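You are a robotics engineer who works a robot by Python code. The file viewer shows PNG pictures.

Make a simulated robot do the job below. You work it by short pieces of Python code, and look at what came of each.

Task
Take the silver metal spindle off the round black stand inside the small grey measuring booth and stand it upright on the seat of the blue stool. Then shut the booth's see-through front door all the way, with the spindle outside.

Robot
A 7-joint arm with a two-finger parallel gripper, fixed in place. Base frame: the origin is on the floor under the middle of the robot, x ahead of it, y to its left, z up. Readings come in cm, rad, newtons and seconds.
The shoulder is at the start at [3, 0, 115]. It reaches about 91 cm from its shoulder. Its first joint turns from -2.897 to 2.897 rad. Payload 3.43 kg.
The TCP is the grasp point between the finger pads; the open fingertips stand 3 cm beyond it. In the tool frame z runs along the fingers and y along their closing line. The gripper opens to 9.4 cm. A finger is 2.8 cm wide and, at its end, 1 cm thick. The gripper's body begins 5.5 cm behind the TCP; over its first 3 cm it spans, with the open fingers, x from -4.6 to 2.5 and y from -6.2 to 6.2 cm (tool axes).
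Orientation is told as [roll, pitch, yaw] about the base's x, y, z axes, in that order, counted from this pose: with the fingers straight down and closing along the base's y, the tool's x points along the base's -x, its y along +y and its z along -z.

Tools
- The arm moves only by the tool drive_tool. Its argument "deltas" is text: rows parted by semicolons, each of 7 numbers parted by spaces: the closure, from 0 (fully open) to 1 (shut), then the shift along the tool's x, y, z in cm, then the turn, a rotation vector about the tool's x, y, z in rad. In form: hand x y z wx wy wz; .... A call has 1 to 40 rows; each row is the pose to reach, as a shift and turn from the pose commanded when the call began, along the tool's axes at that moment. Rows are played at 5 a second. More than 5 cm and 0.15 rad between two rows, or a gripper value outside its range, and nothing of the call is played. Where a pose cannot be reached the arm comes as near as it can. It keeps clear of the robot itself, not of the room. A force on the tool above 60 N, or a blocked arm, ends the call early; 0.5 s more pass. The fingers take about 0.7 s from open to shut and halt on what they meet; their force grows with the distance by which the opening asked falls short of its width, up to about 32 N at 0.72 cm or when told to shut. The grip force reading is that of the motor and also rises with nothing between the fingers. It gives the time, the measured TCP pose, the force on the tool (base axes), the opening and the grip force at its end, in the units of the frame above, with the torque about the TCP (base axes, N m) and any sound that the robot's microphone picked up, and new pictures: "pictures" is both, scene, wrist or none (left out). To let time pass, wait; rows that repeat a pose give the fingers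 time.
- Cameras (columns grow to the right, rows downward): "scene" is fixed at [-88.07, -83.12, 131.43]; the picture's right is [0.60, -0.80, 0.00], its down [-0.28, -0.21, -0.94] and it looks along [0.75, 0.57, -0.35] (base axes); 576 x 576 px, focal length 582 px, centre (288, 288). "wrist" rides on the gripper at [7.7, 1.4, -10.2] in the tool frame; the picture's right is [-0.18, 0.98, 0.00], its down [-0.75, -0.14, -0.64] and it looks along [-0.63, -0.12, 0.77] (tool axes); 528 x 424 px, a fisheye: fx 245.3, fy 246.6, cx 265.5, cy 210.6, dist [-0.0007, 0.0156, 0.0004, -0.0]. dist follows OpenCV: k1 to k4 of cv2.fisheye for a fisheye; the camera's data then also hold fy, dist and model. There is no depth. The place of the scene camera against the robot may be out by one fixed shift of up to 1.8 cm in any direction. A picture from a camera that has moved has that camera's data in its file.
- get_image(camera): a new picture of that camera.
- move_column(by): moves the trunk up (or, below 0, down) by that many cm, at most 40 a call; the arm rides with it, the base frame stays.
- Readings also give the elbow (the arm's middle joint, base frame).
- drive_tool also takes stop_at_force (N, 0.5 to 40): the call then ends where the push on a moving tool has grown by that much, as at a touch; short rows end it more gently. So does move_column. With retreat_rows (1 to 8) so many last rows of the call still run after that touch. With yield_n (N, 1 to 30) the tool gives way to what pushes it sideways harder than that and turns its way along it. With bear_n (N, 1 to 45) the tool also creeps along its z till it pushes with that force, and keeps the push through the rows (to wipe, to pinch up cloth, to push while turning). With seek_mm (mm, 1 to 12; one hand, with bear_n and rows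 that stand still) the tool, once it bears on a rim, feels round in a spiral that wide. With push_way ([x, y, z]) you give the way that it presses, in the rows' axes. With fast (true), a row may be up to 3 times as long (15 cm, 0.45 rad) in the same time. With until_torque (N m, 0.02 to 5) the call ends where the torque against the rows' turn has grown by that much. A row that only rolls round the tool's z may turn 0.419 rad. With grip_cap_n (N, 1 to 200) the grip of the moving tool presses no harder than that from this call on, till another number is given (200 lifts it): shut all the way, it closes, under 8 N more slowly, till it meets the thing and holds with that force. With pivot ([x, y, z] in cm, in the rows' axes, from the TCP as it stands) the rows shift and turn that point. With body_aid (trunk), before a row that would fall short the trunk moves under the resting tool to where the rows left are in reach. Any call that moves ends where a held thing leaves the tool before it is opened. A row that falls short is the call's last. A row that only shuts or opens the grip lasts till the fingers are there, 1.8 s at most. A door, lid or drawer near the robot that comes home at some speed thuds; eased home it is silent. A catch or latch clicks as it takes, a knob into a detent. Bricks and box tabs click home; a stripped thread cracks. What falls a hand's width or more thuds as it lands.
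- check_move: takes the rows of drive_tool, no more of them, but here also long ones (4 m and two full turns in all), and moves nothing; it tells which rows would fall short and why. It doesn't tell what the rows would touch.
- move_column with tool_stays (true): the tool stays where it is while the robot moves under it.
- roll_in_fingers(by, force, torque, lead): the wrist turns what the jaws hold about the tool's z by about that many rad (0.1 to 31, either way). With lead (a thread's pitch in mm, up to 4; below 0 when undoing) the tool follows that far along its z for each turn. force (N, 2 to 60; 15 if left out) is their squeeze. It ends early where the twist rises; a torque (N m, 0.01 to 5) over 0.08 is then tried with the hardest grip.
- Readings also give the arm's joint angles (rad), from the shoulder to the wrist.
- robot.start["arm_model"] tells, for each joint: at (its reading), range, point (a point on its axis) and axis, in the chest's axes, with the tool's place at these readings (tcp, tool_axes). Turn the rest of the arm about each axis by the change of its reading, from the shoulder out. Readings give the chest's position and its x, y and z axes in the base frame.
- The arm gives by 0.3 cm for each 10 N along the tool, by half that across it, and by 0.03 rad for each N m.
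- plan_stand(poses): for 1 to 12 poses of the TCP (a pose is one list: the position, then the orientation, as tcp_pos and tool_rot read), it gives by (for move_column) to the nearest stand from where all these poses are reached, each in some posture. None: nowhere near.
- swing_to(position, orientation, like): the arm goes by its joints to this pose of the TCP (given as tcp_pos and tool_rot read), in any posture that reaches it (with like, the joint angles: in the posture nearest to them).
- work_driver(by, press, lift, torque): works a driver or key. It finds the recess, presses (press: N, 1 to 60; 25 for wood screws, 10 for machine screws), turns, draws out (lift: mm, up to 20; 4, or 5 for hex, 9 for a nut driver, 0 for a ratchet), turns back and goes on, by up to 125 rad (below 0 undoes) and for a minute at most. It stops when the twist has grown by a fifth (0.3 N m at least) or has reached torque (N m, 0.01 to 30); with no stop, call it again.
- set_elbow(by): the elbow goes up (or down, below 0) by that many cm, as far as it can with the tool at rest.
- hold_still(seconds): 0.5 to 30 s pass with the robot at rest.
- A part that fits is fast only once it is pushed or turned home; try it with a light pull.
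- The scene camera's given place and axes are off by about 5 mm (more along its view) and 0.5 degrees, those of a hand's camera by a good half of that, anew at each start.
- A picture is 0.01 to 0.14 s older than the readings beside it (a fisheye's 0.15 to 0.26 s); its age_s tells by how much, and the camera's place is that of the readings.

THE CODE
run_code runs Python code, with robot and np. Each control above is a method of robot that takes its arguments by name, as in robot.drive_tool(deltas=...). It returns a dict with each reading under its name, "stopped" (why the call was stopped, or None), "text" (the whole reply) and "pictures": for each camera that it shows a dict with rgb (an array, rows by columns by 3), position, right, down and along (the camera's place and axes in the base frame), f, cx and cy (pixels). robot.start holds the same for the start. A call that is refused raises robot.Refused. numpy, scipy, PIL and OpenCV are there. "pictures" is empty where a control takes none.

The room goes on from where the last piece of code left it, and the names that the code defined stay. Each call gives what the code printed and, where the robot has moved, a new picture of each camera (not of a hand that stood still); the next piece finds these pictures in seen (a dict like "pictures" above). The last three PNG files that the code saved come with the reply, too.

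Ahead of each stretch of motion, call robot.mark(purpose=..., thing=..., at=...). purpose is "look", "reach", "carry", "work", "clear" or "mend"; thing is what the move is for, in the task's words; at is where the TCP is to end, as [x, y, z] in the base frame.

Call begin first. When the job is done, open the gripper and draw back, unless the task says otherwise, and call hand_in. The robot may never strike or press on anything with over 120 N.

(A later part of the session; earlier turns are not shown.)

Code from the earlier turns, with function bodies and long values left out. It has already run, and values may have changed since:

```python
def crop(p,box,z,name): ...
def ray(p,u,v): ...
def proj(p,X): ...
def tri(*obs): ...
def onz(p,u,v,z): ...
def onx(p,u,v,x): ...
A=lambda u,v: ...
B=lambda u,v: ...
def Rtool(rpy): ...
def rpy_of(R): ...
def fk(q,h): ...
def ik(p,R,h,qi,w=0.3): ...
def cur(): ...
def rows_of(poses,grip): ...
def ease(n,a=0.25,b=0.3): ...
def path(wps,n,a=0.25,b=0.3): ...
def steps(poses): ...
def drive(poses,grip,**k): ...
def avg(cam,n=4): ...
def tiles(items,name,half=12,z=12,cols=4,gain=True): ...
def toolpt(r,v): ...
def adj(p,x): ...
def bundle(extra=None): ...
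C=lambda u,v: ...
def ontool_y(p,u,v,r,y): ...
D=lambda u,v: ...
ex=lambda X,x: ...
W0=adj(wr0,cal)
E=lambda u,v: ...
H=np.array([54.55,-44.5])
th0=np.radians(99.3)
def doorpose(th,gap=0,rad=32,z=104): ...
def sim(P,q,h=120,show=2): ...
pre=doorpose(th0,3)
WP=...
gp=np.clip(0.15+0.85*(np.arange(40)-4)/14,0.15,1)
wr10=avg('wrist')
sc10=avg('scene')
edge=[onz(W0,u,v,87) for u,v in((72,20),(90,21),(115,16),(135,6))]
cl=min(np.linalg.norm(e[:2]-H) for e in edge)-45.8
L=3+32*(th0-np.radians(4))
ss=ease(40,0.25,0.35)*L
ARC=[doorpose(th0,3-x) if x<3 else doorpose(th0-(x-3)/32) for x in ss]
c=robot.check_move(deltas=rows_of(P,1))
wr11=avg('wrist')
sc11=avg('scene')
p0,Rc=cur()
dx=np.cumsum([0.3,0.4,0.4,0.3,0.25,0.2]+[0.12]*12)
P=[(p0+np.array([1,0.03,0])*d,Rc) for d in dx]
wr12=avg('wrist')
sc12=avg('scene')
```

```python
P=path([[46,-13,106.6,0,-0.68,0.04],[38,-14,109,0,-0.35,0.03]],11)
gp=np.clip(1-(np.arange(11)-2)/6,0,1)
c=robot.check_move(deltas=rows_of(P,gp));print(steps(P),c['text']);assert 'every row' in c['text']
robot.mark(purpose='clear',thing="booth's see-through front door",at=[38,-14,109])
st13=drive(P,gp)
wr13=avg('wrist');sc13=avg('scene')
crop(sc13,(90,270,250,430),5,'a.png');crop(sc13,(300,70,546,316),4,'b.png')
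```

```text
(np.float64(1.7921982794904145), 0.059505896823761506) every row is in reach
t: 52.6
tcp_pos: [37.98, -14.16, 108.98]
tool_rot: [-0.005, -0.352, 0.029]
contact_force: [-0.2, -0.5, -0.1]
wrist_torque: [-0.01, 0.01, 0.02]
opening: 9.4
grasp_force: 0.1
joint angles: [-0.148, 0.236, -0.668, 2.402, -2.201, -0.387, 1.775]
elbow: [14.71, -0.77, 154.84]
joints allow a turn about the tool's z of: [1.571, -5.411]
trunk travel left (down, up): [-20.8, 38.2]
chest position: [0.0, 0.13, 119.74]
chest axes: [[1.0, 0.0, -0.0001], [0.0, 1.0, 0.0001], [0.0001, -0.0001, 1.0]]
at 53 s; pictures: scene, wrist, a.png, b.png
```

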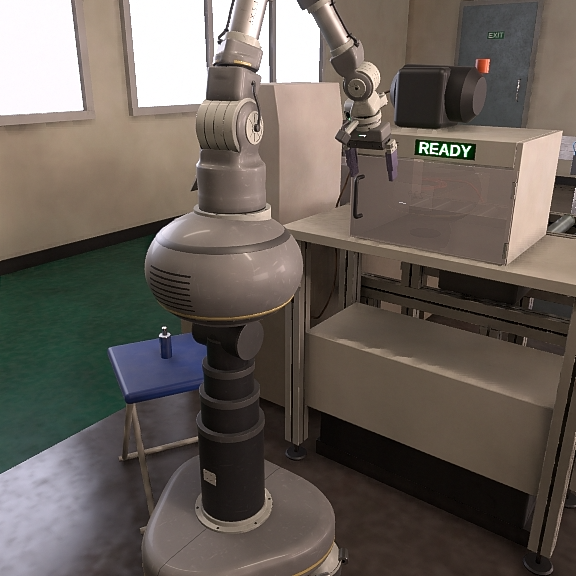

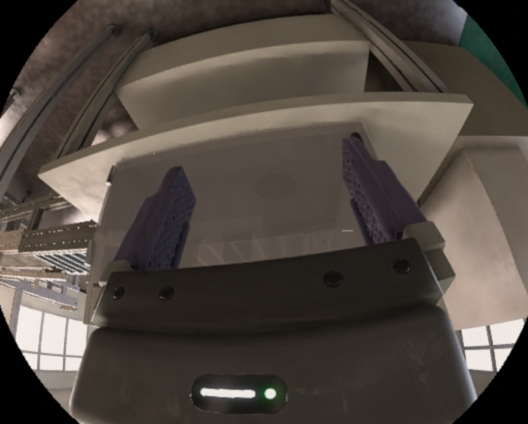

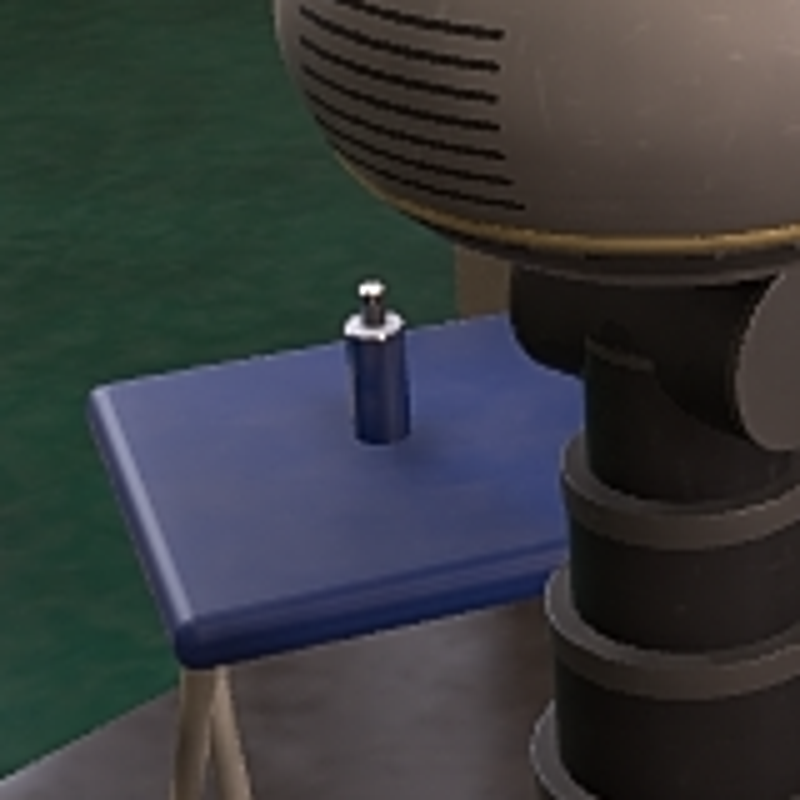

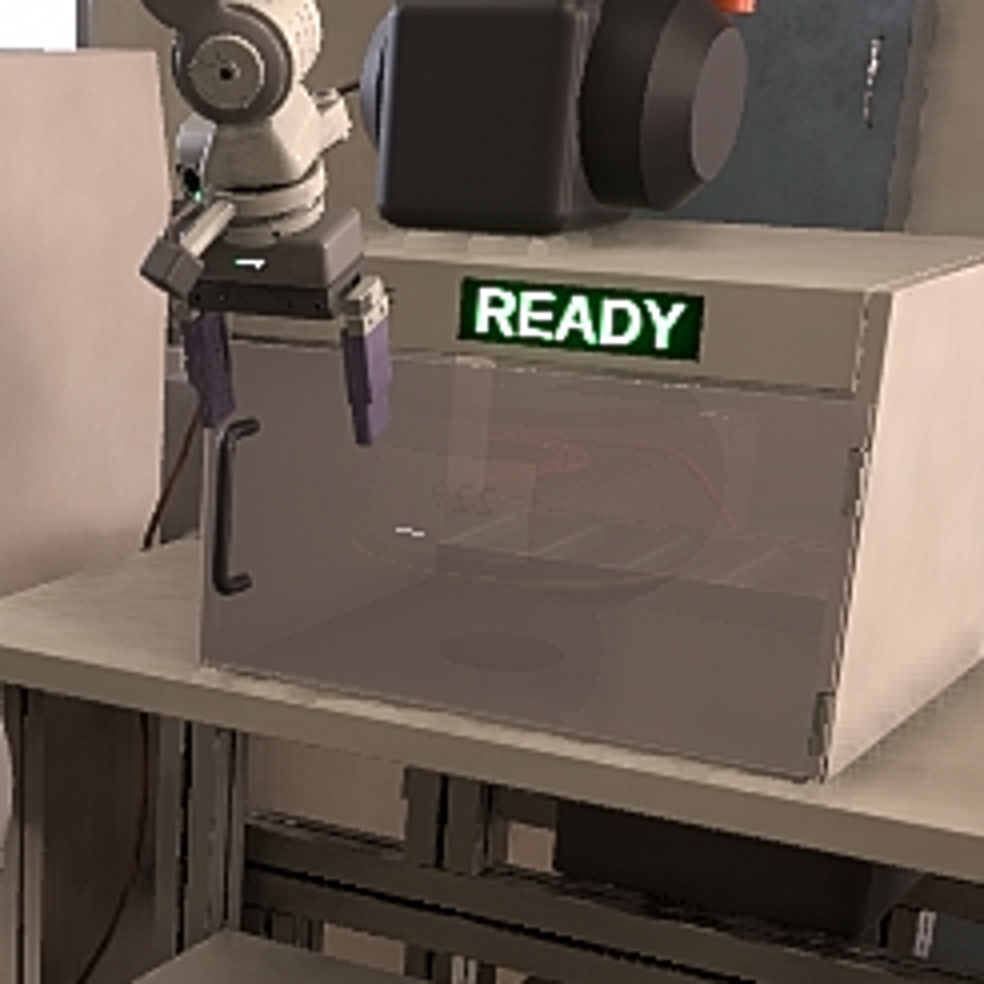

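Request:
hand_in()

```text
Handed in.
```

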